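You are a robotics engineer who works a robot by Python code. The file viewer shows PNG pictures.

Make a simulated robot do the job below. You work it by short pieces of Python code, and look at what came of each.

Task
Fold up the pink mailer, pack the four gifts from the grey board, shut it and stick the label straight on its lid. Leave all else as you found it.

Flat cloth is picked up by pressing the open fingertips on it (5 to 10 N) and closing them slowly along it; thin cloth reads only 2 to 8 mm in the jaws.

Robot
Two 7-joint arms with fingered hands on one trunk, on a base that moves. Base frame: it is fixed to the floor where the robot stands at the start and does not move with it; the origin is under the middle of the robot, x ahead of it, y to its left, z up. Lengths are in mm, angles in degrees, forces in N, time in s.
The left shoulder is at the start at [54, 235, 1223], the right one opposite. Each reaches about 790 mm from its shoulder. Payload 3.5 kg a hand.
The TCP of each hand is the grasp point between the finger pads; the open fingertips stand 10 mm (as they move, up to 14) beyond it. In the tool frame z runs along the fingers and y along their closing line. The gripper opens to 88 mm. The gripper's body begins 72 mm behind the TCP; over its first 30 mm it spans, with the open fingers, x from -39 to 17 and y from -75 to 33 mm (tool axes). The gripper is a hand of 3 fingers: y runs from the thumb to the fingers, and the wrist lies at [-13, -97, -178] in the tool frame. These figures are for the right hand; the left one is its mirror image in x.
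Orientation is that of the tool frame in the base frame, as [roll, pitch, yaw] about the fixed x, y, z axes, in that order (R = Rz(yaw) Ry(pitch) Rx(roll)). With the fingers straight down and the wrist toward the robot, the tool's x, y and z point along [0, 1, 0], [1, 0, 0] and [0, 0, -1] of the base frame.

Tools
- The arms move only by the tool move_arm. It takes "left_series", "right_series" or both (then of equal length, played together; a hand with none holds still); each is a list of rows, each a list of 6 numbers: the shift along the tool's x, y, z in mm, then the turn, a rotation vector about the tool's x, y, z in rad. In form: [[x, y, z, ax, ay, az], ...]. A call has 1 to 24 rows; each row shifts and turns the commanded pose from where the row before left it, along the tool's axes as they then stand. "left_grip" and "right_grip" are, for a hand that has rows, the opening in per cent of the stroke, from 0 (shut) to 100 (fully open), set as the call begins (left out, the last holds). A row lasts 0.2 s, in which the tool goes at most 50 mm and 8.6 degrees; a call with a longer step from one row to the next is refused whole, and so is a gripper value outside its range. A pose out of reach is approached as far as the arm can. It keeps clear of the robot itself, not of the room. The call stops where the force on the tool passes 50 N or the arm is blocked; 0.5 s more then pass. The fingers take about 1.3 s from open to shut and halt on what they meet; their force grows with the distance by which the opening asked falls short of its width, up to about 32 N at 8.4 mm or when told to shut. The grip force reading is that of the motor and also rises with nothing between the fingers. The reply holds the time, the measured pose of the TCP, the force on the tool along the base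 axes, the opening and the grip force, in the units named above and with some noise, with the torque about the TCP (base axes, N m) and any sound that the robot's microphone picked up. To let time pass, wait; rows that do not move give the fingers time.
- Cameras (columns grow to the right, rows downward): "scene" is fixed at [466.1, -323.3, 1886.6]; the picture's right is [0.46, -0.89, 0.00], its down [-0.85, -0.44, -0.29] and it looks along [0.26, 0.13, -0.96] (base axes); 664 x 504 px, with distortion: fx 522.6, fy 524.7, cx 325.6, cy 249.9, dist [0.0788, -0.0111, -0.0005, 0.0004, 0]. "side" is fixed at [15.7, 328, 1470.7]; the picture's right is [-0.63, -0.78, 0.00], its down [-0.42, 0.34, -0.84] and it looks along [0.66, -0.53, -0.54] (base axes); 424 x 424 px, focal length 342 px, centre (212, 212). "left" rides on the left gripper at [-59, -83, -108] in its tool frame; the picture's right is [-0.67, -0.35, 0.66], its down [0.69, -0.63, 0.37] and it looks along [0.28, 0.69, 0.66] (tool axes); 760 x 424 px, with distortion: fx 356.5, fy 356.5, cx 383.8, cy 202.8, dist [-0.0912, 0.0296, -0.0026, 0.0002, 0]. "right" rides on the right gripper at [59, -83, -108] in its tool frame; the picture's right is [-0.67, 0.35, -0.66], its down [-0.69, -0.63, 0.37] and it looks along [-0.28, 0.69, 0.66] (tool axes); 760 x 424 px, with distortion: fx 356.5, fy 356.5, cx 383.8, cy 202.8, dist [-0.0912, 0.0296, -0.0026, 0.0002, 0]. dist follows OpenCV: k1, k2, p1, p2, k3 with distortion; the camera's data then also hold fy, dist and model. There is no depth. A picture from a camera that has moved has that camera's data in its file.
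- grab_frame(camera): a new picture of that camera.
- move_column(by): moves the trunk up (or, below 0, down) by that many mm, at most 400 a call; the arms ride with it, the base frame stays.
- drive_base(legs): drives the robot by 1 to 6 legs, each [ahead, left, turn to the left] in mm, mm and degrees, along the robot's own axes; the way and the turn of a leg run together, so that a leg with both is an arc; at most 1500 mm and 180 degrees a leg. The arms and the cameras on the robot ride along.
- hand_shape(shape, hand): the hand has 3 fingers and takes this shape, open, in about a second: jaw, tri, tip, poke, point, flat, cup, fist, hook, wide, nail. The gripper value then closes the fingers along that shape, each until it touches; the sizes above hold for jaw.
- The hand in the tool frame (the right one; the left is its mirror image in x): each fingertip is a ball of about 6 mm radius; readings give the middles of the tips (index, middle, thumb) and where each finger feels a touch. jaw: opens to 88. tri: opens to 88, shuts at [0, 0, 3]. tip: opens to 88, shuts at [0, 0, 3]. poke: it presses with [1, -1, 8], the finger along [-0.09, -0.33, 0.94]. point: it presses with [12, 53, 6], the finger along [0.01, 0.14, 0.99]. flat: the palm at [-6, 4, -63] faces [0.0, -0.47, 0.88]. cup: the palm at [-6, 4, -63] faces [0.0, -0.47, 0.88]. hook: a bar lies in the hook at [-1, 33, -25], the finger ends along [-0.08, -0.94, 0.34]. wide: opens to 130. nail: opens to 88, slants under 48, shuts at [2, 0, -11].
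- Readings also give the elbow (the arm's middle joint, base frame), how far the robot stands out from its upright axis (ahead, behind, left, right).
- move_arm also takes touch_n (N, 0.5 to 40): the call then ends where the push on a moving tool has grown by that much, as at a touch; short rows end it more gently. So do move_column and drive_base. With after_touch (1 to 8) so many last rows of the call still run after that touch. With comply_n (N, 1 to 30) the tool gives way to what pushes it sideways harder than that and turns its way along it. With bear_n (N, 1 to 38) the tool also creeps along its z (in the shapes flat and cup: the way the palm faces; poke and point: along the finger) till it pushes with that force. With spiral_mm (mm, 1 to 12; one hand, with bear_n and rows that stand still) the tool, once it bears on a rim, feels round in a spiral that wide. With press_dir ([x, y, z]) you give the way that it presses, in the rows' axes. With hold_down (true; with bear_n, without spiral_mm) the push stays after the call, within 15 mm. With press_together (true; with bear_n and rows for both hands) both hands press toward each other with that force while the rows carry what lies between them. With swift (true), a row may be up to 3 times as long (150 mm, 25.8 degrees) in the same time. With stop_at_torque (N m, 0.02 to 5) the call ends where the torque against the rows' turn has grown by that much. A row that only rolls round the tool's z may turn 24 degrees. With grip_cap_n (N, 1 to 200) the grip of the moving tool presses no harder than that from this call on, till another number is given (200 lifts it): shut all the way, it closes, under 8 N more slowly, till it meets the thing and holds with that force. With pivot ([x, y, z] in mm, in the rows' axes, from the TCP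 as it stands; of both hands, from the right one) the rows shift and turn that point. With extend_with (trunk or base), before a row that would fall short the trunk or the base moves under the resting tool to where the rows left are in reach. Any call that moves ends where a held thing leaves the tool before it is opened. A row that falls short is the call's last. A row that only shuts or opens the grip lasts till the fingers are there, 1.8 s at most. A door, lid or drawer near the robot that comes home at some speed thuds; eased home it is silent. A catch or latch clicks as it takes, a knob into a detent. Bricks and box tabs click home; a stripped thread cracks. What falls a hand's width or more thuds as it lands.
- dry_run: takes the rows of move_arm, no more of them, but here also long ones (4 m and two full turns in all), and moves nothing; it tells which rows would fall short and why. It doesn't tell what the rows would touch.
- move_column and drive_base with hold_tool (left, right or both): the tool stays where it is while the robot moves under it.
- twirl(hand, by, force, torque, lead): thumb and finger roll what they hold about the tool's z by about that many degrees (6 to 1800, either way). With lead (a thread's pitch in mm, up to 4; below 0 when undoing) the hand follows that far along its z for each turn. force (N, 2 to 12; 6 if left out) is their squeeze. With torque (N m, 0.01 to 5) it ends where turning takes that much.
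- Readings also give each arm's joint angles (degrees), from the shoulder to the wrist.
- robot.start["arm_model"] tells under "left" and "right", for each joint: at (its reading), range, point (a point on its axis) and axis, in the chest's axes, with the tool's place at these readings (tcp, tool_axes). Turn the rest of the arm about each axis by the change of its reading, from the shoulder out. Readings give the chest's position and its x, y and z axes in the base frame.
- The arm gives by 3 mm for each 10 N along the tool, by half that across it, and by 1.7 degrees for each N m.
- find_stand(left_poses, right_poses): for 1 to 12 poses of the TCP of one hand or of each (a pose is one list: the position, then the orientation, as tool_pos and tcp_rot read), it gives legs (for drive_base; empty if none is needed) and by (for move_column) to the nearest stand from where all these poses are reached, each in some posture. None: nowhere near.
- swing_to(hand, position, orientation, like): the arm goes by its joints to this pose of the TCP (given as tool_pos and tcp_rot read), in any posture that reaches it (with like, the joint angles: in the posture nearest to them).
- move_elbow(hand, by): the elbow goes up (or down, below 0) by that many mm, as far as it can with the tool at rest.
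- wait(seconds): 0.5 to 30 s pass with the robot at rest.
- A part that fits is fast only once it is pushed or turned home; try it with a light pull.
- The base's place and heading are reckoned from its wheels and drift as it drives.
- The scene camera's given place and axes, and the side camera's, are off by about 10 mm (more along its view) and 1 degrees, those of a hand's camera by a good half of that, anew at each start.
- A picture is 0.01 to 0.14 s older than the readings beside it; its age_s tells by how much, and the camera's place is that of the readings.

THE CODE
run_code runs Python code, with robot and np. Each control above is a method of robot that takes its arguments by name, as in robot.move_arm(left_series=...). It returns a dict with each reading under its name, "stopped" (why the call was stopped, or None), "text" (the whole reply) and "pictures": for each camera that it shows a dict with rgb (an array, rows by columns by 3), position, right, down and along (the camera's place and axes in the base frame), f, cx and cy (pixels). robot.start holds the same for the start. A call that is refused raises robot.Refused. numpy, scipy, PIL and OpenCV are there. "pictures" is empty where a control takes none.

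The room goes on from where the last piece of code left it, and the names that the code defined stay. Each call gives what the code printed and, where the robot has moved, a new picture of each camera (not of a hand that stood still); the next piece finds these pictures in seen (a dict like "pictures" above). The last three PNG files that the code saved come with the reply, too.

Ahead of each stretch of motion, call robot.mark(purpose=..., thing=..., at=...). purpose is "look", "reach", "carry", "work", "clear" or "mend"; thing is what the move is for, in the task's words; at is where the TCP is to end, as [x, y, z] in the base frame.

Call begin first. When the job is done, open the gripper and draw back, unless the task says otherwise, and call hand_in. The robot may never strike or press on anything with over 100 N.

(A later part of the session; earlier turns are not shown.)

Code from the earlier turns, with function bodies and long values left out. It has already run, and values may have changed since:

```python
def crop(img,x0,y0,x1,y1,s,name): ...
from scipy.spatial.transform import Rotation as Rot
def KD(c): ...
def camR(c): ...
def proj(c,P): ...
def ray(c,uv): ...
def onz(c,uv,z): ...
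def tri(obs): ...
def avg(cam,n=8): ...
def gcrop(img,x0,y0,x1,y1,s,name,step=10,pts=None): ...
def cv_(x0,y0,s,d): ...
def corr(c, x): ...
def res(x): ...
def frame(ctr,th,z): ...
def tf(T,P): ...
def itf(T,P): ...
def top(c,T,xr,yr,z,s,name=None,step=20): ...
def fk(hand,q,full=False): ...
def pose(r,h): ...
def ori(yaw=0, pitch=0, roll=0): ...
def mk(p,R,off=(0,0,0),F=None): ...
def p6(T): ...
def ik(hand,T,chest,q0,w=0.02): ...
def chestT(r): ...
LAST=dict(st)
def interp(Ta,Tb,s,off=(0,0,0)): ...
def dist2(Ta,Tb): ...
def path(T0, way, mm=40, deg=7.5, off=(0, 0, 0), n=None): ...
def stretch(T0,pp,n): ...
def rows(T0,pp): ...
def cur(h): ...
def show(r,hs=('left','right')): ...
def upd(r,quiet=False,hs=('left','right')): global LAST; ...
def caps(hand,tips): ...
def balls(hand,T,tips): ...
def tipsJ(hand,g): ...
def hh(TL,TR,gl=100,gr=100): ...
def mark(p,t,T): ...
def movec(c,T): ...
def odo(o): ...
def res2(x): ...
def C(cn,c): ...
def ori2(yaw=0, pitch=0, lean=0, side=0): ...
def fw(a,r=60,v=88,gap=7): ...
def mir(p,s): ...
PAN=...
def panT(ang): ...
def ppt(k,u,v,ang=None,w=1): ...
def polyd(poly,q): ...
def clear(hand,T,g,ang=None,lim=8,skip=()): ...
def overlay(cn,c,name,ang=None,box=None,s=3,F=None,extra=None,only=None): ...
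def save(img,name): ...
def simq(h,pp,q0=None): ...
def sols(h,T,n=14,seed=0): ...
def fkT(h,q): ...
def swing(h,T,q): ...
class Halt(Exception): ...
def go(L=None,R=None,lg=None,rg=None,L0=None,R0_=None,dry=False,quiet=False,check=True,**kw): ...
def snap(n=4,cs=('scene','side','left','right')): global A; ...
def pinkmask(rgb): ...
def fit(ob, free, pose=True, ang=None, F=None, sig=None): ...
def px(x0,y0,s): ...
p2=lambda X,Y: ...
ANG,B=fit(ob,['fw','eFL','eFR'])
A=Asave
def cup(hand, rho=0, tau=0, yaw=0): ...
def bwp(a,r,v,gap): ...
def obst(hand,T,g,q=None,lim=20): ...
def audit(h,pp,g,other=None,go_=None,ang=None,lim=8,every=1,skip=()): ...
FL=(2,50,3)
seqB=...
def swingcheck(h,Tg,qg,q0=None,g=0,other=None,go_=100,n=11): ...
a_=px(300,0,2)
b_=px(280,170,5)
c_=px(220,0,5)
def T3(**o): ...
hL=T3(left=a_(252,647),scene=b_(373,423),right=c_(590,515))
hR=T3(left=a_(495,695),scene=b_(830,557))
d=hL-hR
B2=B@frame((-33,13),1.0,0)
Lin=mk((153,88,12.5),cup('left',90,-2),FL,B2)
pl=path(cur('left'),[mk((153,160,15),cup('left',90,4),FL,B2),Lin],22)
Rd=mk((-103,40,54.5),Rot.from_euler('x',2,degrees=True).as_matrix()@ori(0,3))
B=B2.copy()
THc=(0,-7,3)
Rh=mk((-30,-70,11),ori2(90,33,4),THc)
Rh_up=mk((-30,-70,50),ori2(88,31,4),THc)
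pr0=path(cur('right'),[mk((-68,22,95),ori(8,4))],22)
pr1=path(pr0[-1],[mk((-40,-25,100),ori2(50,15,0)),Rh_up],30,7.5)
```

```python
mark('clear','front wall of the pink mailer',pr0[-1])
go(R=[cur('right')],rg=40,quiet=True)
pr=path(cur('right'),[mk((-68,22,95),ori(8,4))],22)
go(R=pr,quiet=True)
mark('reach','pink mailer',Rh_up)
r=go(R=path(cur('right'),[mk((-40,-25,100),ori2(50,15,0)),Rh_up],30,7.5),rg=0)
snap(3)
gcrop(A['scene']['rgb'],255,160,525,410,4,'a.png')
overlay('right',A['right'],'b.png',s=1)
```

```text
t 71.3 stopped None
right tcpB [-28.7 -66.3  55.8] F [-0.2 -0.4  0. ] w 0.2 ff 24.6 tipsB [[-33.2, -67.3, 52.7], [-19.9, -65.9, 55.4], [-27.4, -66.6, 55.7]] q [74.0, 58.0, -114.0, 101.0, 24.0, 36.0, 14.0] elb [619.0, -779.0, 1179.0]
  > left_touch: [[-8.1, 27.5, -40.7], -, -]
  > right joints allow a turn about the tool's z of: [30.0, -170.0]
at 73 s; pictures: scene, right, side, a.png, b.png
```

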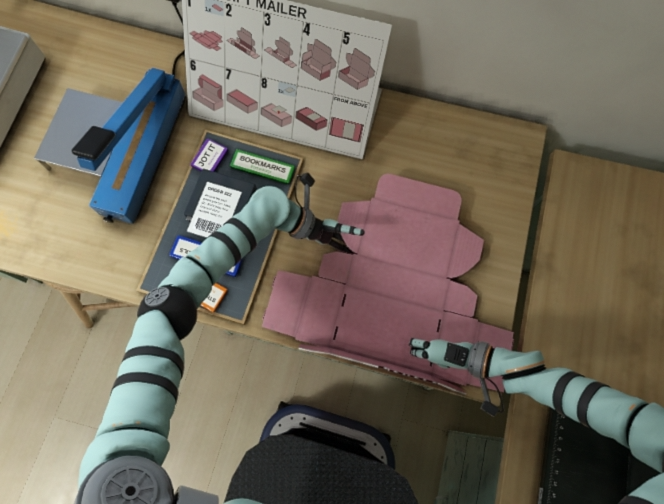

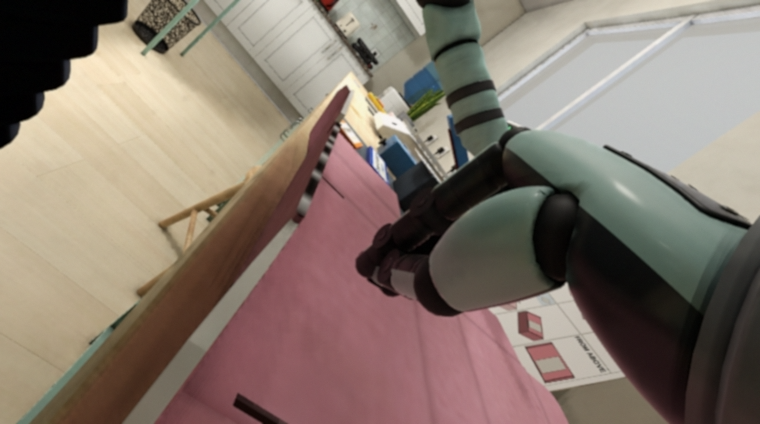

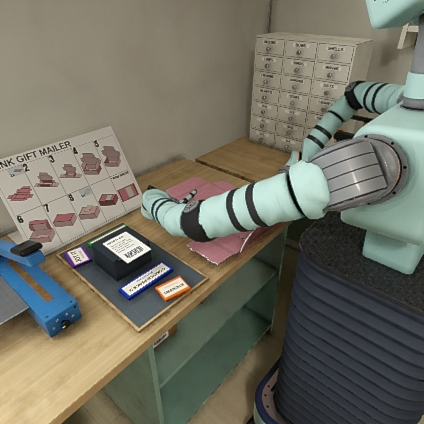

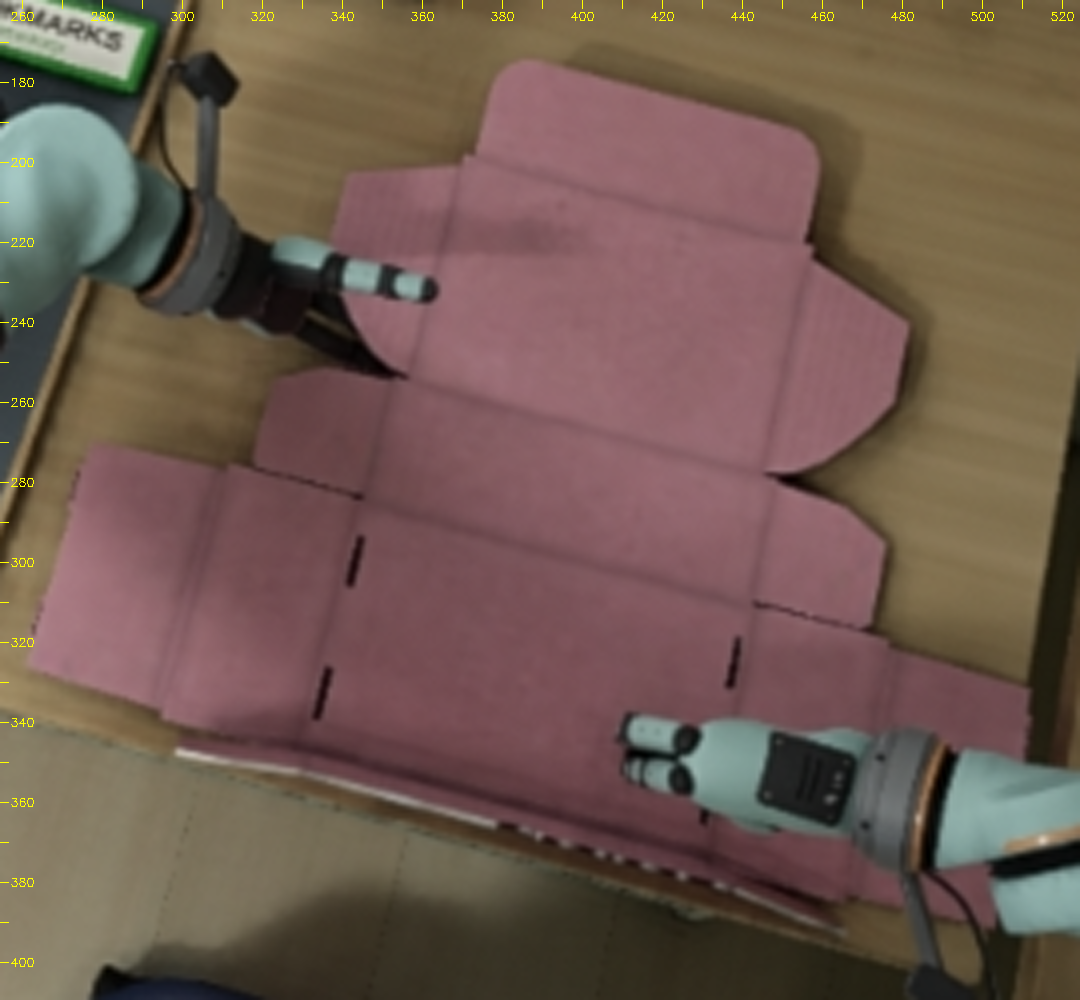

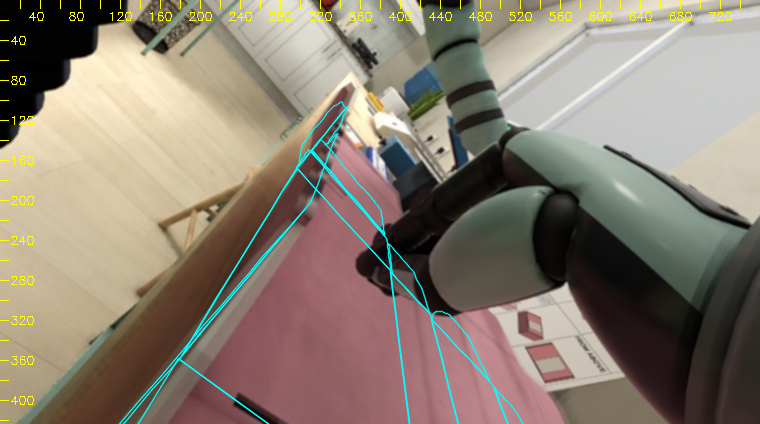

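```python
def hold(h,n=20,d=(0,0,-1)):
    T=cur(h); pd=[float(v) for v in T[:3,:3].T@(B[:3,:3]@np.array(d,float))]
    r=robot.move_arm(**{h+'_series':[[0]*6,[0]*6]},bear_n=n,hold_down=True,press_dir=pd); return upd(r,hs=(h,))
mark('work','pink mailer',Rh)
go(R=path(cur('right'),[mk((-28,-70,14),ori2(90,33,4),THc)],12),quiet=True)
r=hold('right',20)
snap(3)
gcrop(A['scene']['rgb'],255,160,525,410,4,'a.png')
```

```text
t 74.7 stopped None
right tcpB [-30.4 -65.4  12.8] F [ 1.7 -0.3 11.5] w 0.2 ff 5.2 tipsB [[-35.6, -66.0, 10.1], [-20.7, -64.5, 11.1], [-28.7, -64.4, 12.9]] q [68.0, 52.0, -113.0, 90.0, 19.0, 44.0, 10.0] elb [620.0, -766.0, 1140.0]
  > left_mean force: [0.42, 0.13, -1.41]
  > left_touch: [[-6.7, 27.9, -38.1], -, -]
  > right_mean force: [-0.01, 0.26, 5.73]
  > right_still pressing with: 20
  > right joints allow a turn about the tool's z of: [40.0, -170.0]
at 76 s; pictures: scene, right, side, a.png
```

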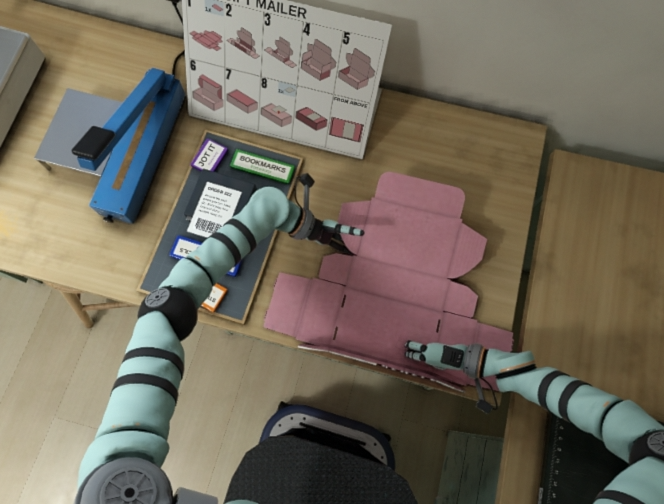

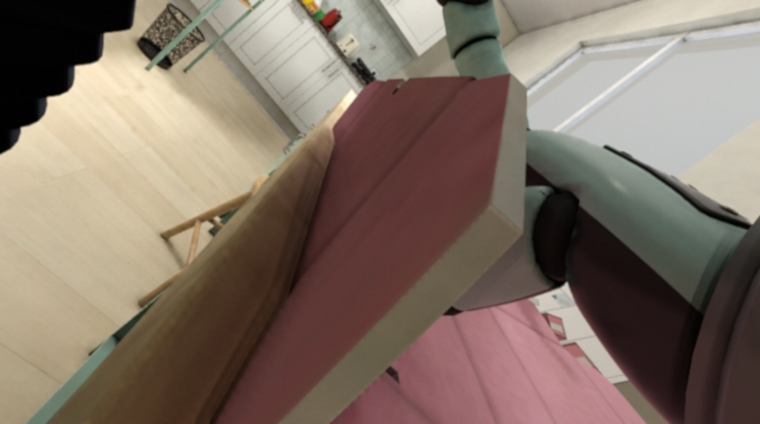

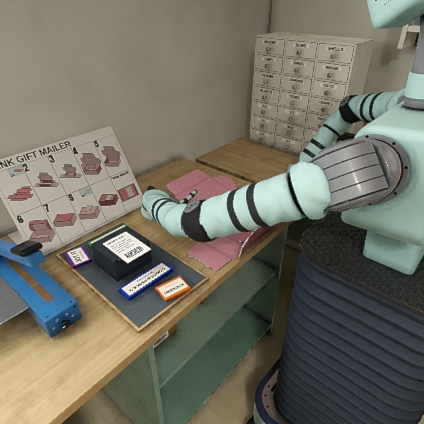

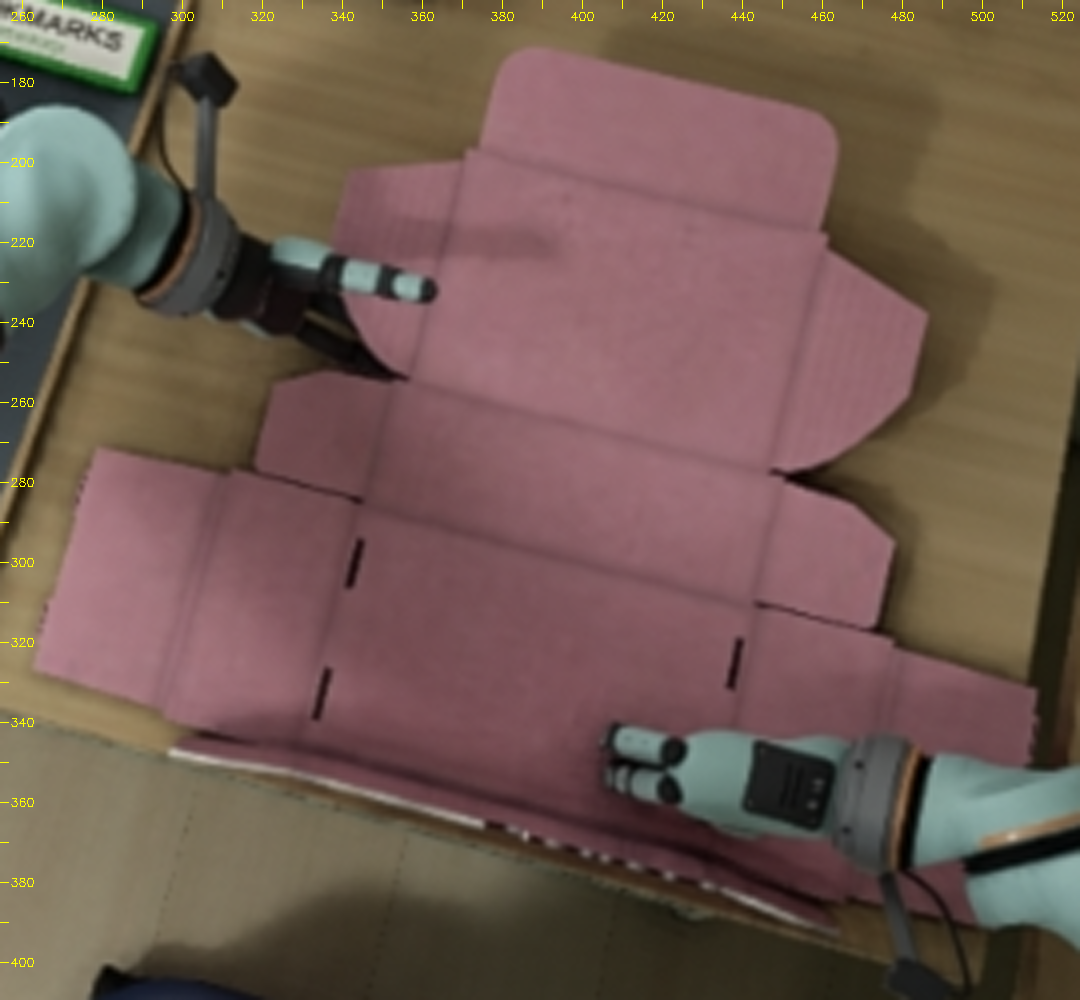

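```python
r=upd(robot.wait(seconds=0.5)); print(r['right_moment'],B[:3,:3].T@np.array(r['right_moment']))
snap(3)
gcrop(A['left']['rgb'],300,200,760,424,2,'a.png',20)
gcrop(A['side']['rgb'],180,150,330,280,6,'b.png',10)
print(clear('right',cur('right'),LAST['right_fingertips'],lim=15))
```

```text
t 78.7 stopped None
left tcpB [155.7  92.7  63.6] F [-0.2 -0.2 -3.7] w 79.9 ff 0.1 tipsB [[159.5, 87.2, 22.7], [146.1, 88.0, 13.3], [156.5, 93.3, 113.8]] q [55.0, 30.0, -55.0, 45.0, 142.0, -72.0, 107.0] elb [495.0, -38.0, 1058.0]
right tcpB [-30.  -65.8  10.2] F [-0.7 -2.  20.1] w 0.2 ff 5.4 tipsB [[-35.6, -62.4, 8.2], [-21.2, -62.9, 10.1], [-28.3, -64.8, 10.3]] q [68.0, 52.0, -113.0, 89.0, 19.0, 45.0, 10.0] elb [620.0, -765.0, 1138.0]
  > left_mean force: [-0.18, -0.19, -3.46]
  > left_touch: [[-2.9, 36.7, 2.6], -, -]
  > right_mean force: [-0.47, -1.81, 19.93]
  > right_still pressing with: 20
  > right_touch: [-, [-7.6, -0.1, 5.5], [-0.9, 1.3, 4.1]]
[0.08, -0.03, 0.01] [ 0.07285119 -0.04463972  0.01      ]
[('floor', 'idxD', -0.3), ('eFR', 'cam', 11.4), ('table', 'idxD', 1.7)]
at 80 s; pictures: scene, side, a.png, b.png
```

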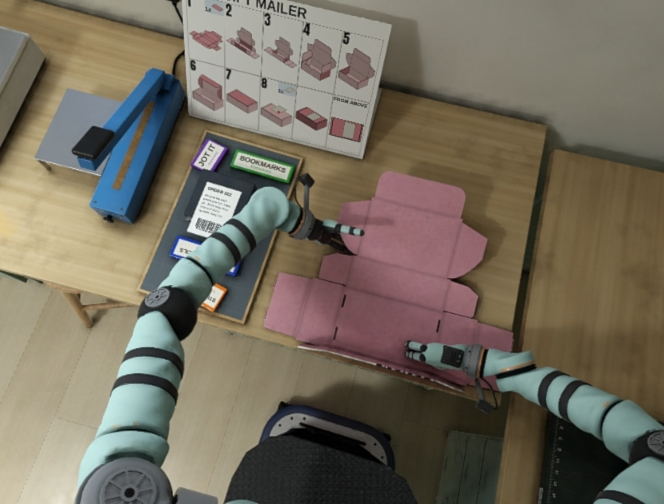

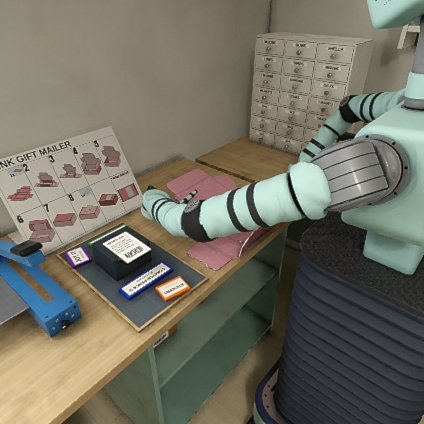

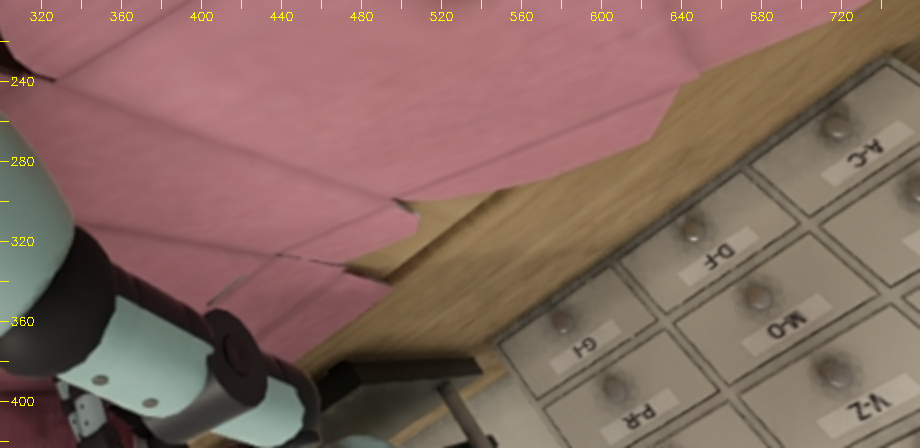

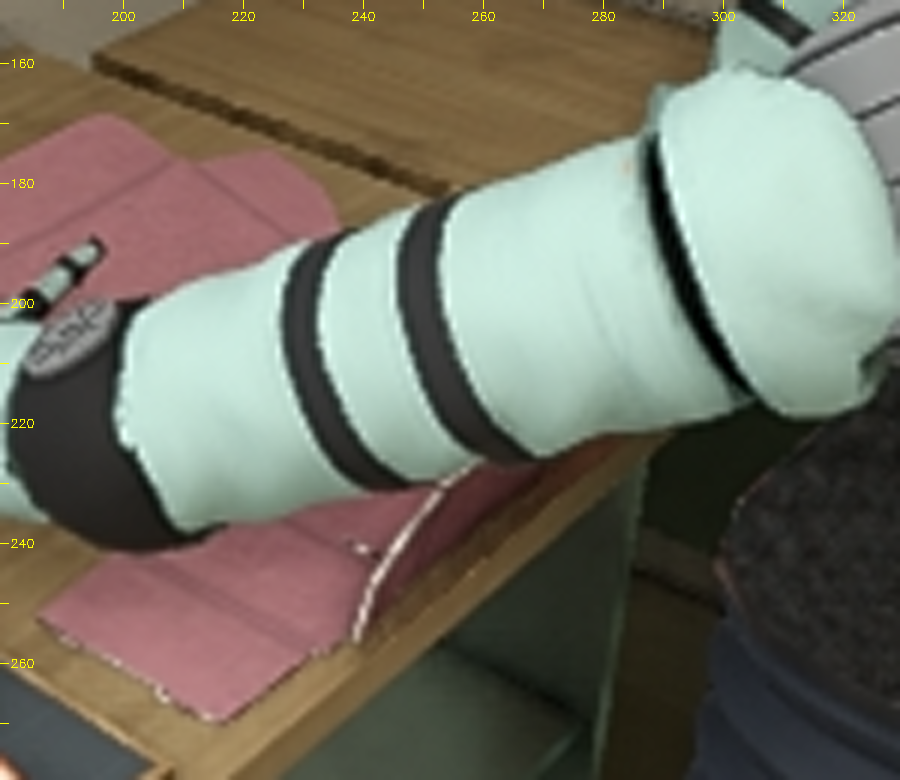

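```python
gcrop(A['scene']['rgb'],255,160,525,410,4,'a.png')
p=px(255,160,4); w=px(300,200,2)
ob=[('scene','floor',(35,101.5),p(355,563)),('scene','floor',(-35,101.5),p(323,694)),('scene','floor',(35,-101.5),p(735,664)),('scene','iL',(60.5,251),p(98,448)),('scene','iL',(-60.5,251),p(32,668)),('scene','iR',(60.5,-251),p(1037,688)),
('scene','lid',(137,-98.5),p(770,470)),('scene','lid',(137,98.5),p(408,377)),('scene','lid',(264,97.5),p(466,148)),('scene','lid',(264,-97.5),p(828,235)),('scene','wL',(236,157),p(348,172)),('scene','wR',(236,-157),p(929,316)),
('scene','fw',(-135.3,10),p(485,825)),('scene','eFL',(-117.5,167),p(168,750)),('left','lid',(137,98.5),w(57,80)),('left','lid',(137,-98.5),w(393,199)),('left','floor',(67,-106),w(275,255)),('left','lid',(264,-97.5),w(700,72))]
ANG,B=fit(ob,['fw','bw','lid','wL','eFL'],ang={**ANG,'bw':15})
print(itf(B,tf(cur('left'),LAST['left_fingertips'])))
```

```text
shift [ 3.3 -8.8  0.9] {'fw': np.float64(73.5), 'bw': np.float64(16.4), 'lid': np.float64(0.5), 'wL': np.float64(12.5), 'eFL': np.float64(-7.1)} res [[-0.0, 0.1], [-0.1, -0.3], [-0.3, -0.5], [-0.4, 0.1], [-0.1, -0.1], [-1.7, 0.4], [0.4, 0.5], [-0.3, 0.8], [0.2, 0.1], [0.4, 0.2], [-0.1, -0.2], [0.2, -0.2], [0.3, 0.1], [0.6, 0.1], [-0.3, -0.0], [0.7, -0.2], [0.4, -1.2], [-0.2, 0.0]]
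[[157.72199224  93.43734363  22.65476078]
 [144.39594737  94.49803891  13.26160083]
 [154.88175837  99.64105958 113.80505962]]
at 80 s; pictures: a.png
```

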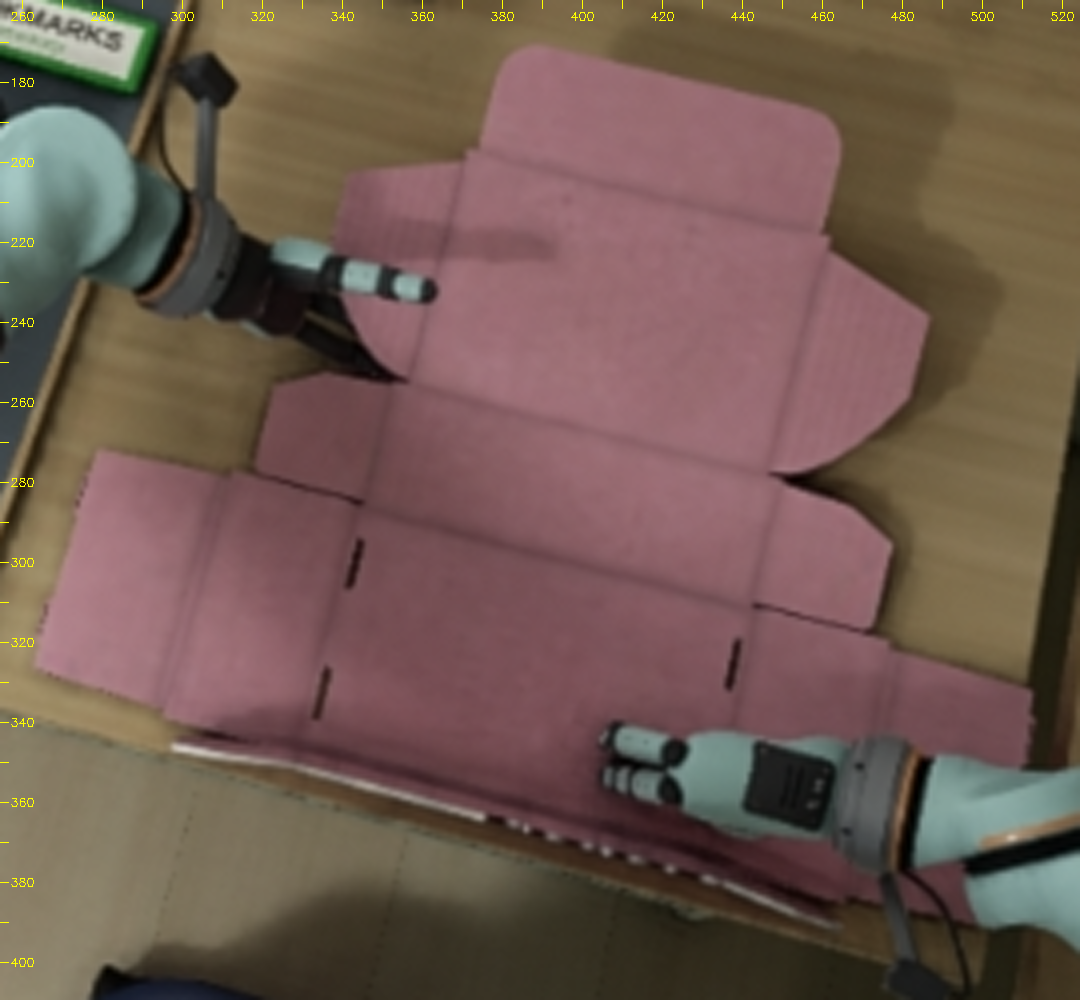

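```python
F45=(2,26,3)
seqB=[(38,60,-2,85),(48,50,0,85),(58,40,2,85),(68,31,4,84),(78,22,6,84),(88,14,8,83),(98,7,10,82),(108,2,12,82),(117,0,14,82),(126,0,15,82)]
keys=[mk(bwp(a,r_,90,7),cup('left',rho,tau,-4),F45) for a,rho,tau,r_ in seqB]
pl=path(cur('left'),keys,20,8.4); print(len(pl))
for T,(a,*_) in zip(keys,seqB): print(a,clear('left',T,45,{**ANG,'bw':a,'wL':0},lim=3),obst('left',T,45))
mark('work','back wall of the pink mailer',keys[-1])
r=go(L=pl+[pl[-1]]*2,lg=45); show(r,('right',))
snap(2)
ANG.update(bw=130,wL=10)
overlay('scene',A['scene'],'a.png',box=(255,220,525,450),s=4)
overlay('side',A['side'],'b.png',box=(150,120,330,290),s=5)
```

```text
17
38 [('lid', 'midD', -1.4), ('wL', 'midD', 2.2)] []
48 [('lid', 'midD', -1.4), ('wL', 'midD', 2.1)] []
58 [('lid', 'midD', -1.4), ('wL', 'midD', 2.0)] []
68 [('bw', 'midD', 2.5), ('lid', 'midD', -1.5), ('wL', 'palm1', 1.3)] []
78 [('bw', 'midD', 2.5), ('lid', 'midD', -1.6), ('wL', 'palm1', 0.3)] []
88 [('bw', 'midD', 1.6), ('lid', 'midD', -1.8), ('wL', 'palm1', 0.3)] []
98 [('bw', 'midD', 0.7), ('lid', 'midD', -2.2), ('wL', 'palm1', 0.2)] []
108 [('bw', 'midD', 0.6), ('lid', 'midD', -2.7), ('wL', 'palm1', 0.2)] []
117 [('bw', 'midD', 0.5), ('lid', 'midD', -3.4), ('wL', 'midD', 0.0)] []
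126 [('bw', 'midD', 0.6), ('lid', 'midD', -4.3), ('wL', 'midD', -0.7)] []
t 83.8 stopped None
left tcpB [-2.1 95.3 73.9] F [ 2.7 -1.3  1.8] w 39.0 ff 0.1 tipsB [[23.3, 89.0, 78.2], [23.8, 91.8, 64.1], [-28.0, 94.4, 72.8]] q [9.0, 34.0, -32.0, 102.0, 99.0, -23.0, 21.0] elb [275.0, -8.0, 949.0]
  > left_mean force: [2.63, 0.49, 1.26]
  > left_touch: [-, [11.0, 22.2, 5.1], [-15.0, -16.2, -65.8]]
  > right_mean force: [-1.29, -0.8, 19.91]
  > right_still pressing with: 20
  > right_touch: [-, [-7.0, 1.8, 5.7], [-0.7, 1.5, 3.5]]
  > left joints allow a turn about the tool's z of: [0.0, 0.0]
t 83.8 stopped None
right tcpB [-34.  -57.3   9.5] F [-1.6  0.  19.9] w 0.2 ff 4.9 tipsB [[-39.5, -53.9, 7.5], [-25.1, -54.6, 9.4], [-32.3, -56.4, 9.6]] q [68.0, 51.0, -113.0, 88.0, 19.0, 46.0, 10.0] elb [618.0, -761.0, 1135.0]
  > left_mean force: [2.63, 0.49, 1.26]
  > left_touch: [-, [11.0, 22.2, 5.1], [-15.0, -16.2, -65.8]]
  > right_mean force: [-1.29, -0.8, 19.91]
  > right_still pressing with: 20
  > right_touch: [-, [-7.0, 1.8, 5.7], [-0.7, 1.5, 3.5]]
  > left joints allow a turn about the tool's z of: [0.0, 0.0]
at 84 s; pictures: scene, left, side, a.png, b.png
```

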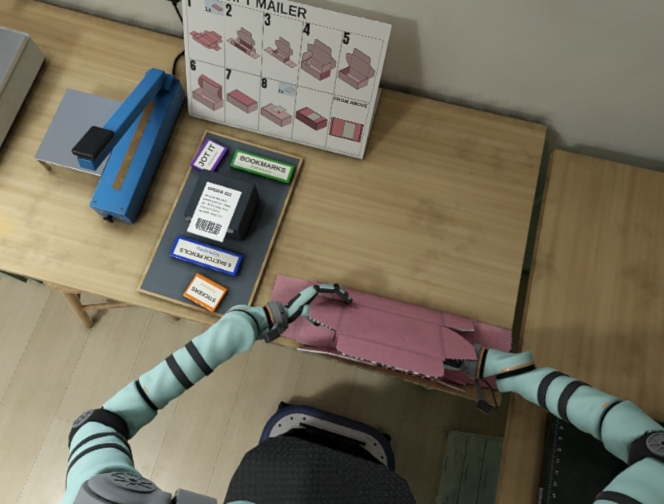

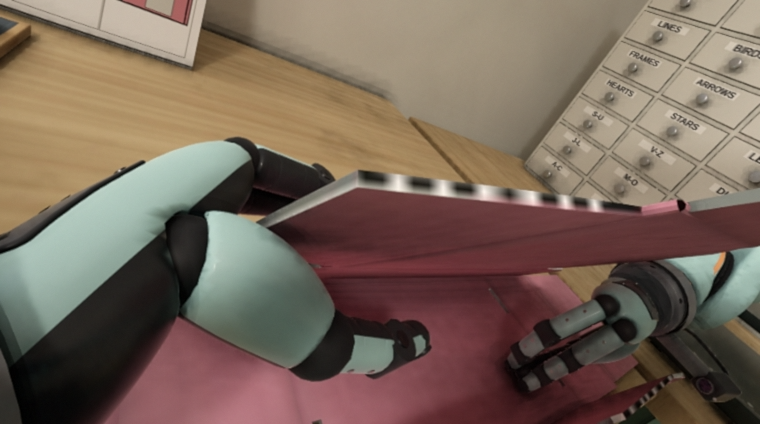

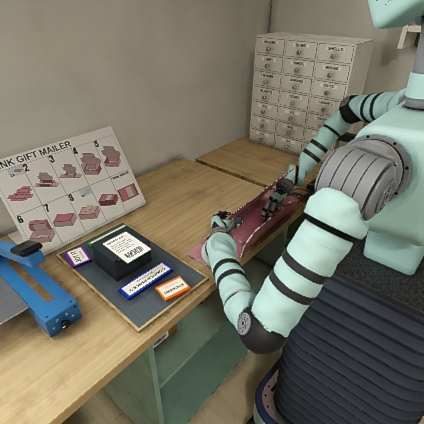

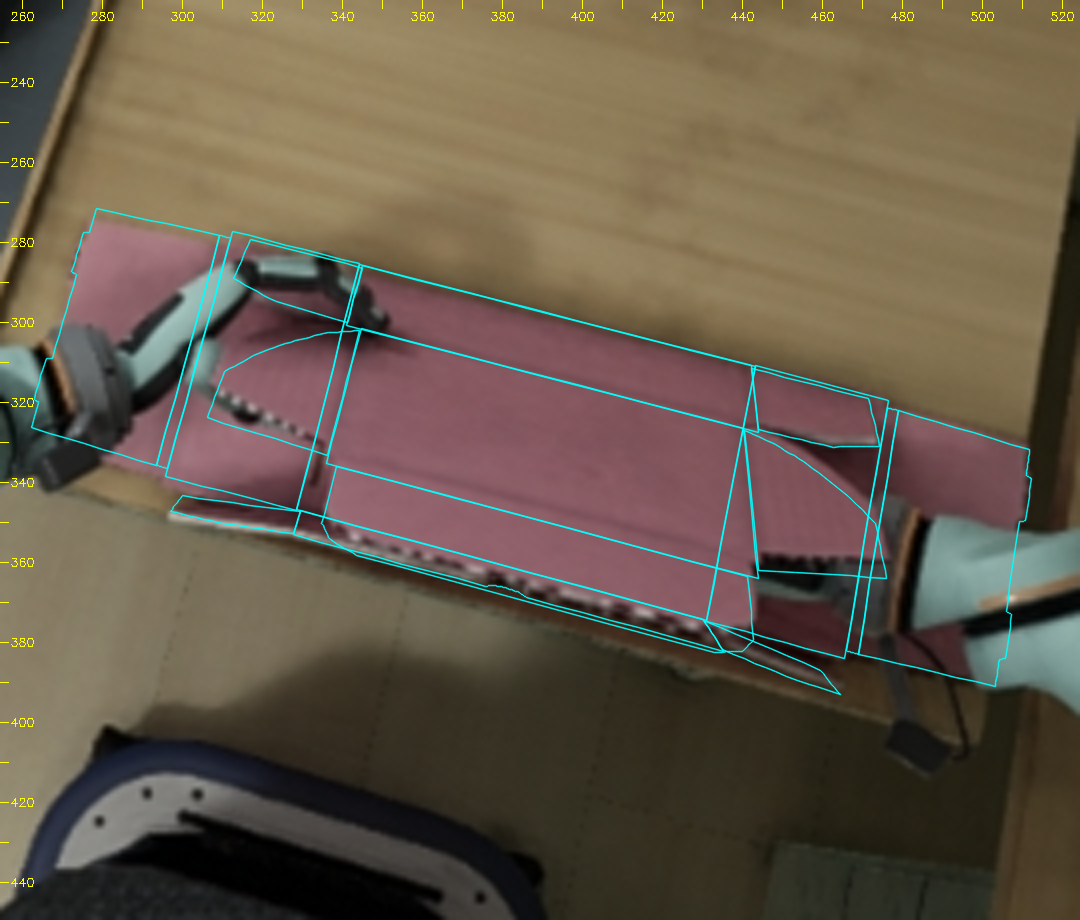

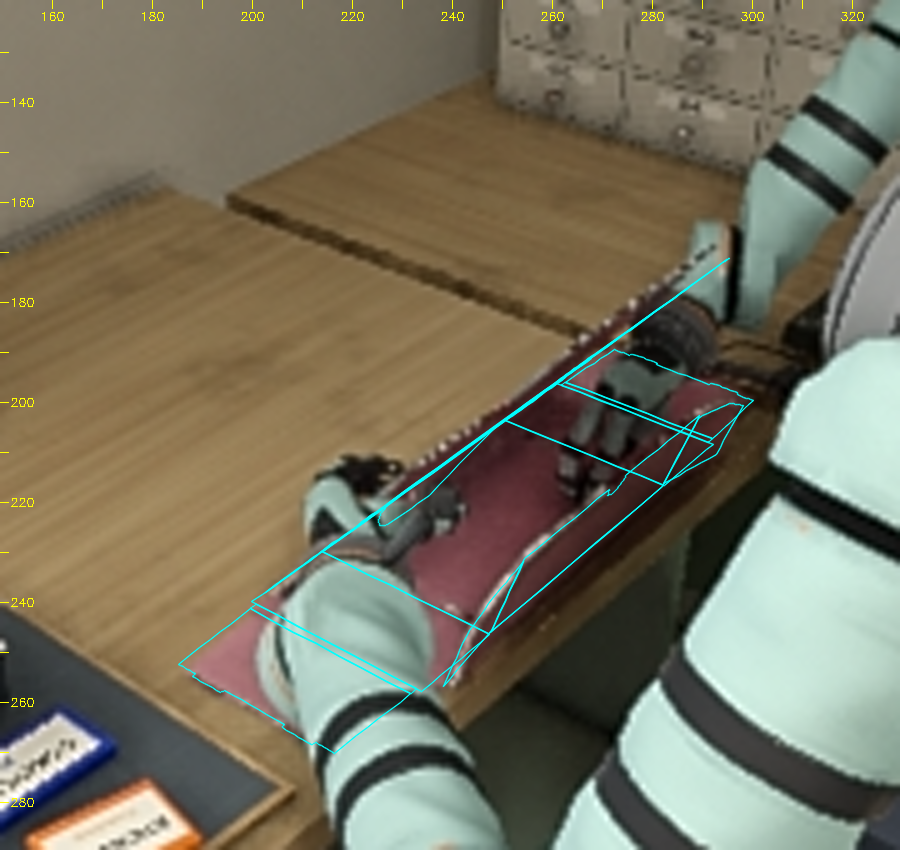

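```python
B=B@frame((-2,0),0.6,0)
keys=[mk(bwp(a,r_,90,7),cup('left',0,tau,-4),F45) for a,tau,r_ in [(131,15,81),(135,15,80),(139,15,79),(142,15,78),(145,15,77)]]
mark('work','back wall of the pink mailer',keys[-1])
r=go(L=keys,touch_n=9)
r=upd(robot.wait(seconds=2.0))
snap(2); ANG.update(bw=144,lid=-20,wL=-10)
overlay('scene',A['scene'],'a.png',box=(255,250,525,430),s=4)
overlay('left',A['left'],'b.png',box=(200,100,760,424),s=2)
```

```text
t 85.5 stopped stopped in row 5 (left hand): the force on the tool changed by as much as was asked; the commanded pose now lies on the row's line, as far along as the tool got
left tcpB [-11.3  94.8  65.2] F [4.  0.4 3.1] w 35.6 ff 8.5 tipsB [[7.2, 89.7, 69.9], [17.5, 92.5, 55.5], [-26.8, 94.3, 66.1]] q [6.0, 33.0, -32.0, 103.0, 100.0, -23.0, 17.0] elb [262.0, -14.0, 944.0]
  > left_touch: [[-0.9, 15.6, 3.5], [13.2, 27.0, 5.8], [-14.2, -16.2, -67.5]]
  > right_still pressing with: 20
  > right_touch: [-, [-7.0, 1.6, 5.8], [-0.2, 1.3, 4.0]]
  > left joints allow a turn about the tool's z of: [0.0, 0.0]
  > stopped in row 5 (left hand): the force on the tool changed by as much as was asked; the commanded pose now lies on the row's line, as far along as the tool got
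t 87.5 stopped None
left tcpB [-11.4  95.   65. ] F [2.3 0.8 4. ] w 37.1 ff 0.9 tipsB [[9.7, 89.9, 69.6], [17.5, 91.1, 55.5], [-33.2, 94.6, 63.6]] q [6.0, 32.0, -32.0, 103.0, 100.0, -23.0, 17.0] elb [262.0, -14.0, 944.0]
right tcpB [-32.6 -56.9   9.4] F [-2.8 -2.6 20. ] w 0.2 ff 4.8 tipsB [[-38.1, -53.4, 7.4], [-23.7, -54.3, 9.4], [-30.0, -55.2, 10.0]] q [67.0, 51.0, -113.0, 88.0, 19.0, 46.0, 10.0] elb [622.0, -765.0, 1140.0]
  > left_mean force: [2.97, 1.84, 3.5]
  > left_touch: [-, [10.8, 26.9, 6.7], -]
  > right_mean force: [-2.47, -3.39, 20.13]
  > right_still pressing with: 20
  > right_touch: [-, [-7.3, 0.6, 6.0], [0.0, 0.1, 4.0]]
at 88 s; pictures: scene, left, side, a.png, b.png
```

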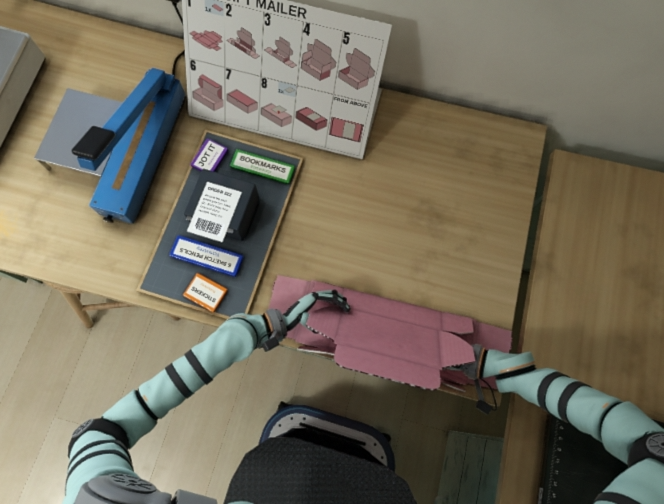

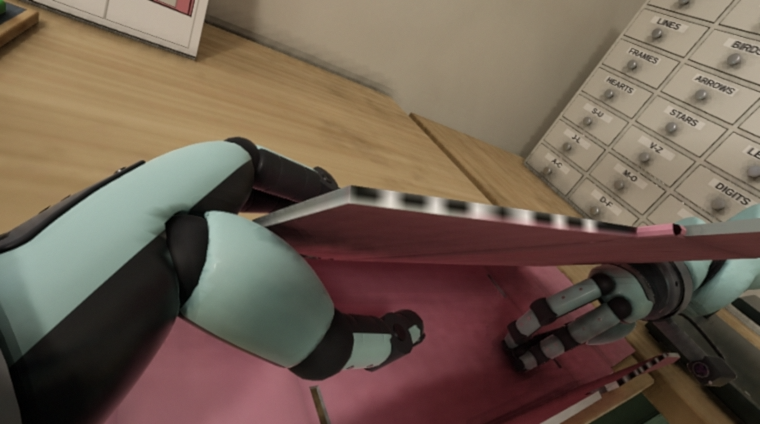

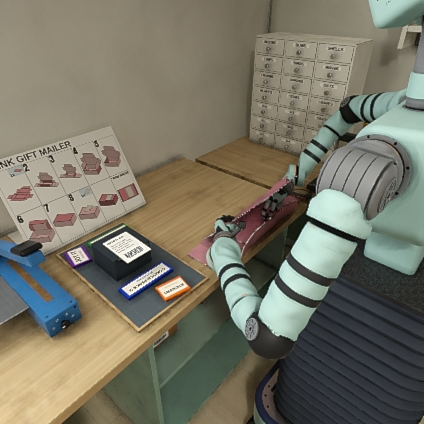

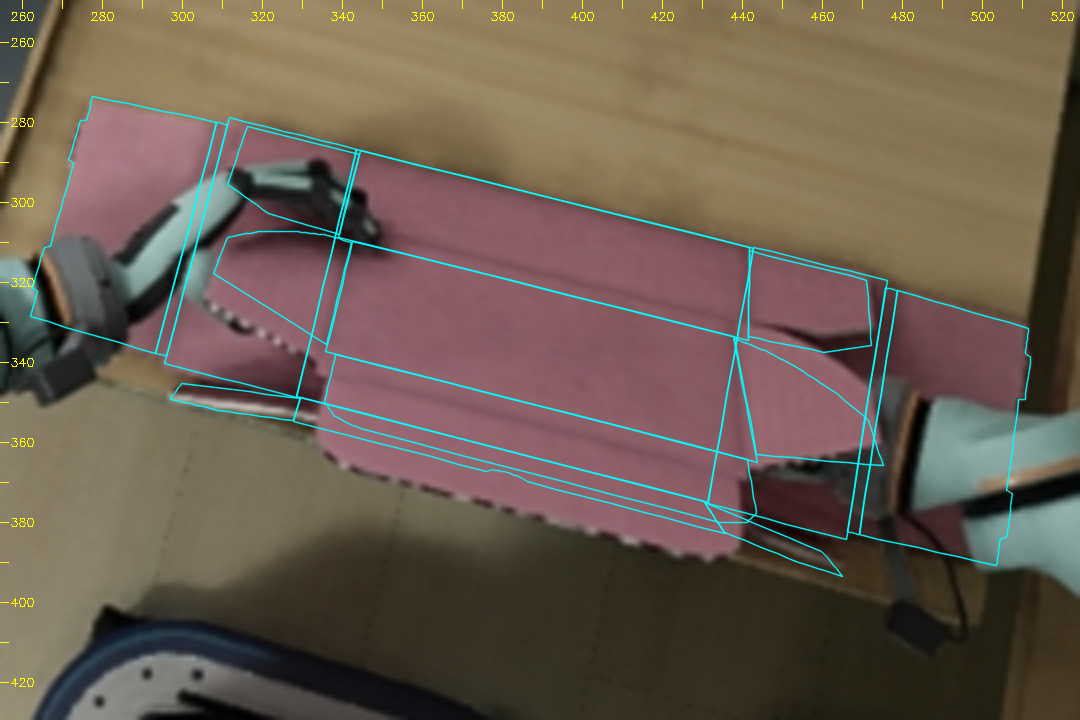

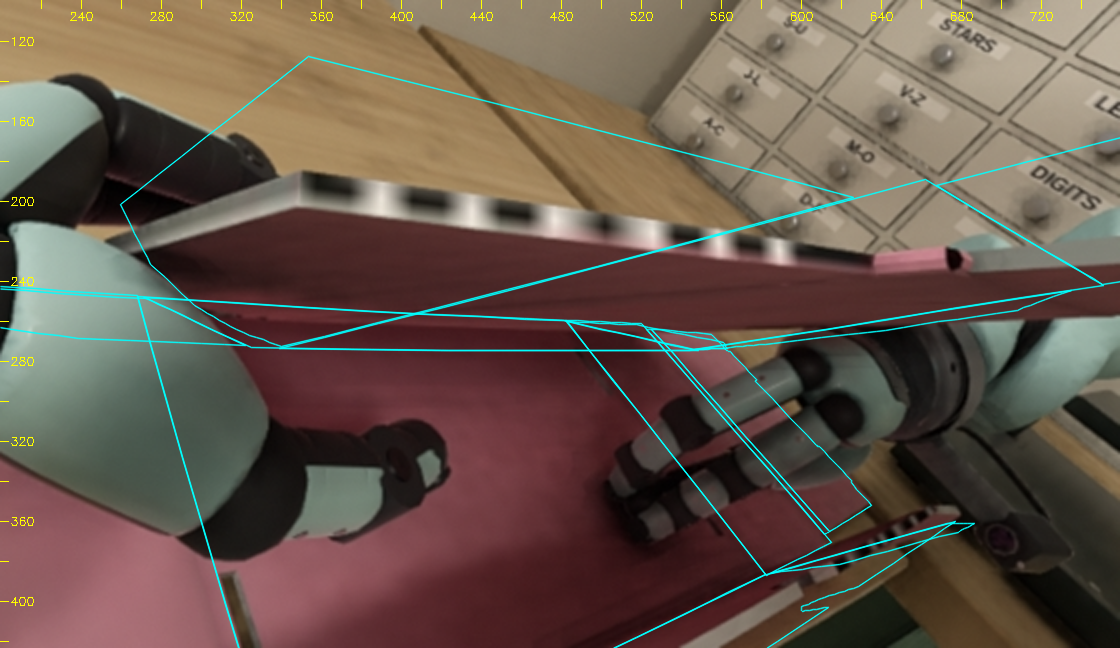

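```python
keys=[mk(bwp(a,r_,90,7),cup('left',0,tau,-4),F45) for a,tau,r_ in [(145,15,76),(149,15,74),(153,16,72),(156,16,71)]]
print(clear('left',keys[-1],45,{**ANG,'bw':142,'lid':0},lim=6))
mark('work','back wall of the pink mailer',keys[-1])
r=go(L=keys+[keys[-1]]*4)
snap(2); ANG.update(bw=142,lid=0,wL=-10)
overlay('scene',A['scene'],'a.png',box=(255,250,525,430),s=4)
overlay('left',A['left'],'b.png',box=(200,100,760,424),s=2)
```

```text
[('bw', 'idxD', -3.4), ('lid', 'idxD', -6.1), ('eBL', 'midP', -9.4), ('wL', 'idxD', -5.5)]
t 89.6 stopped None
left tcpB [-18.9  94.8  51.6] F [11.7  2.8 37. ] w 41.5 ff 0.1 tipsB [[6.0, 88.5, 56.1], [11.2, 90.8, 45.8], [-44.6, 94.0, 49.8]] q [4.0, 30.0, -30.0, 101.0, 104.0, -24.0, 9.0] elb [251.0, -31.0, 940.0]
  > left_mean force: [8.18, 5.55, 34.5]
  > left_touch: [[-2.2, 22.5, 4.1], [8.8, 28.8, 7.8], -]
  > right_mean force: [0.8, -3.48, 20.59]
  > right_still pressing with: 20
  > right_touch: [-, [-7.5, 1.3, 7.1], [-0.8, 0.8, 3.9]]
  > left joints allow a turn about the tool's z of: [120.0, 0.0]
at 90 s; pictures: scene, left, side, a.png, b.png
```

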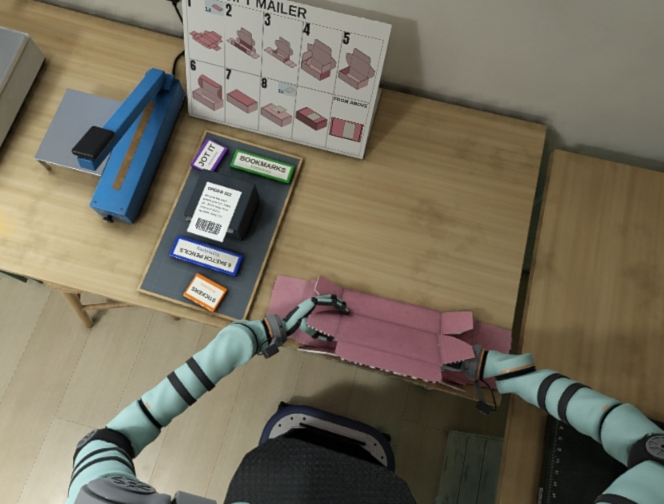

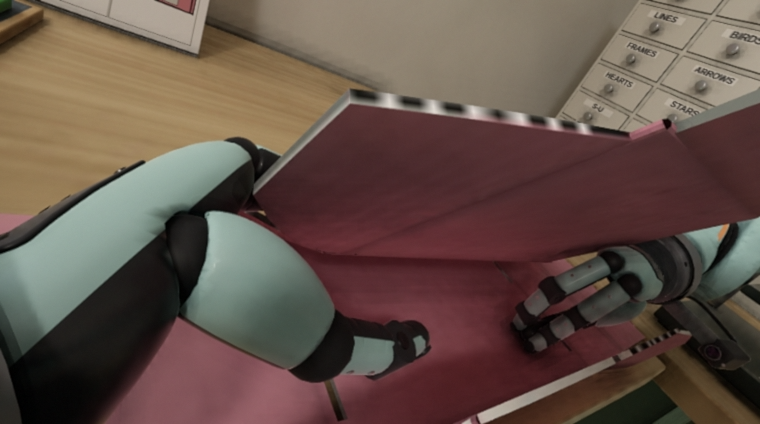

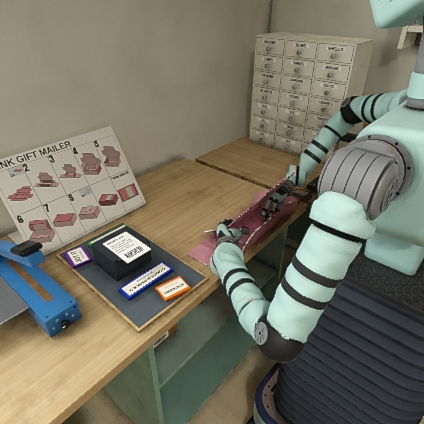

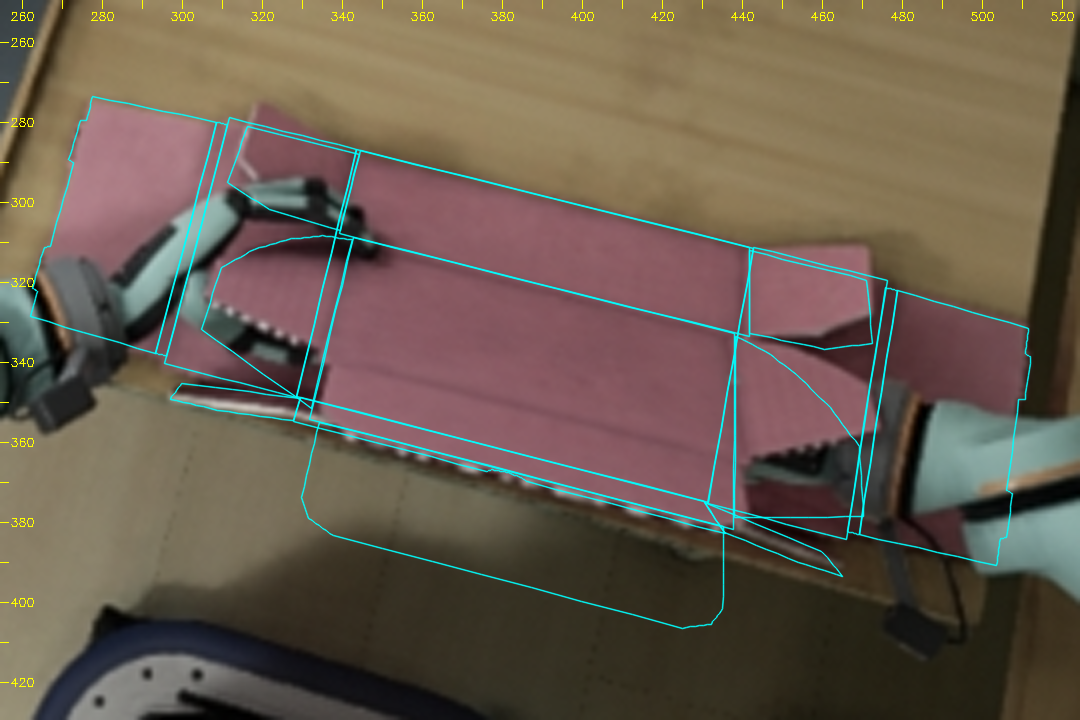

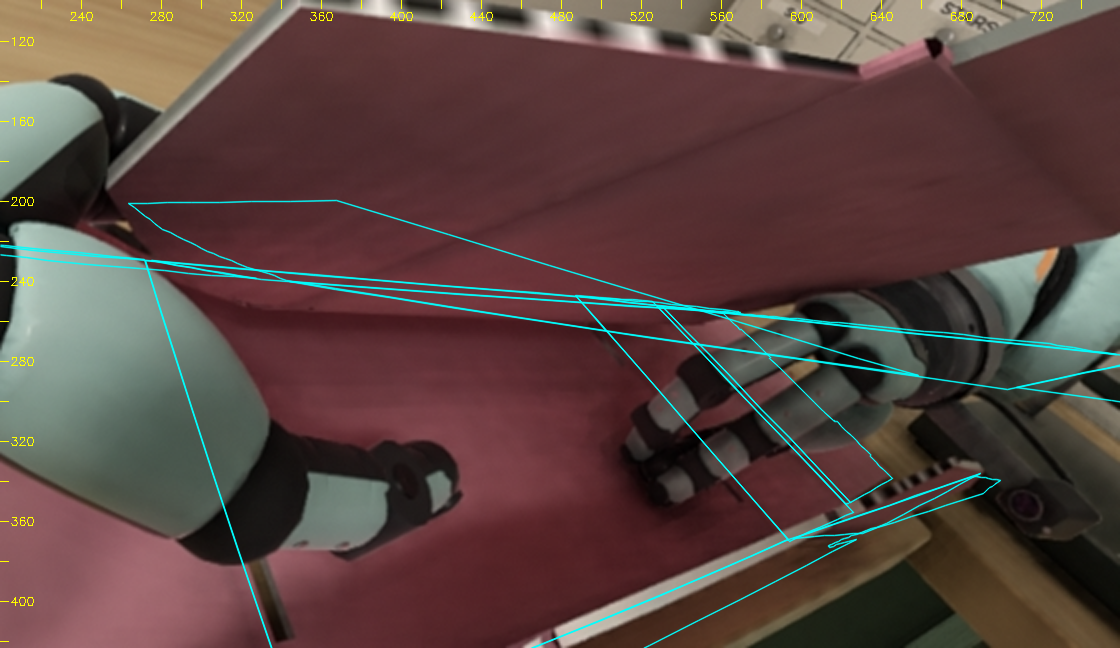

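```python
seqB2=[(142,0,15,76),(128,0,15,80),(112,2,12,82),(97,8,10,82),(83,16,8,83),(70,24,6,84),(58,32,4,84)]
keys=[mk(bwp(a,r_,91,7),cup('left',rho,tau,-4),F45) for a,rho,tau,r_ in seqB2]
mark('clear','back wall of the pink mailer',keys[-1])
r=go(L=path(cur('left'),keys,25,8.5)+[keys[-1]]*2)
snap(3); ANG.update(bw=75,lid=-8,wL=0,eBL=-8,eBR=-8)
overlay('scene',A['scene'],'a.png',box=(255,180,525,410),s=4)
overlay('side',A['side'],'b.png',box=(150,110,330,290),s=5)
```

```text
t 92.1 stopped None
left tcpB [95.  92.3 63.4] F [-0.4  0.2  0.2] w 38.9 ff 0.0 tipsB [[119.4, 87.5, 52.0], [110.1, 90.4, 40.8], [72.5, 90.0, 79.1]] q [31.0, 36.0, -43.0, 83.0, 105.0, -31.0, 64.0] elb [386.0, 4.0, 993.0]
  > left_mean force: [0.12, -0.09, -0.31]
  > right_mean force: [-1.96, -2.67, 20.38]
  > right_still pressing with: 20
  > right_touch: [-, [-7.2, 0.7, 6.3], [-0.1, 0.9, 4.2]]
  > left joints allow a turn about the tool's z of: [80.0, -100.0]
at 92 s; pictures: scene, left, side, a.png, b.png
```

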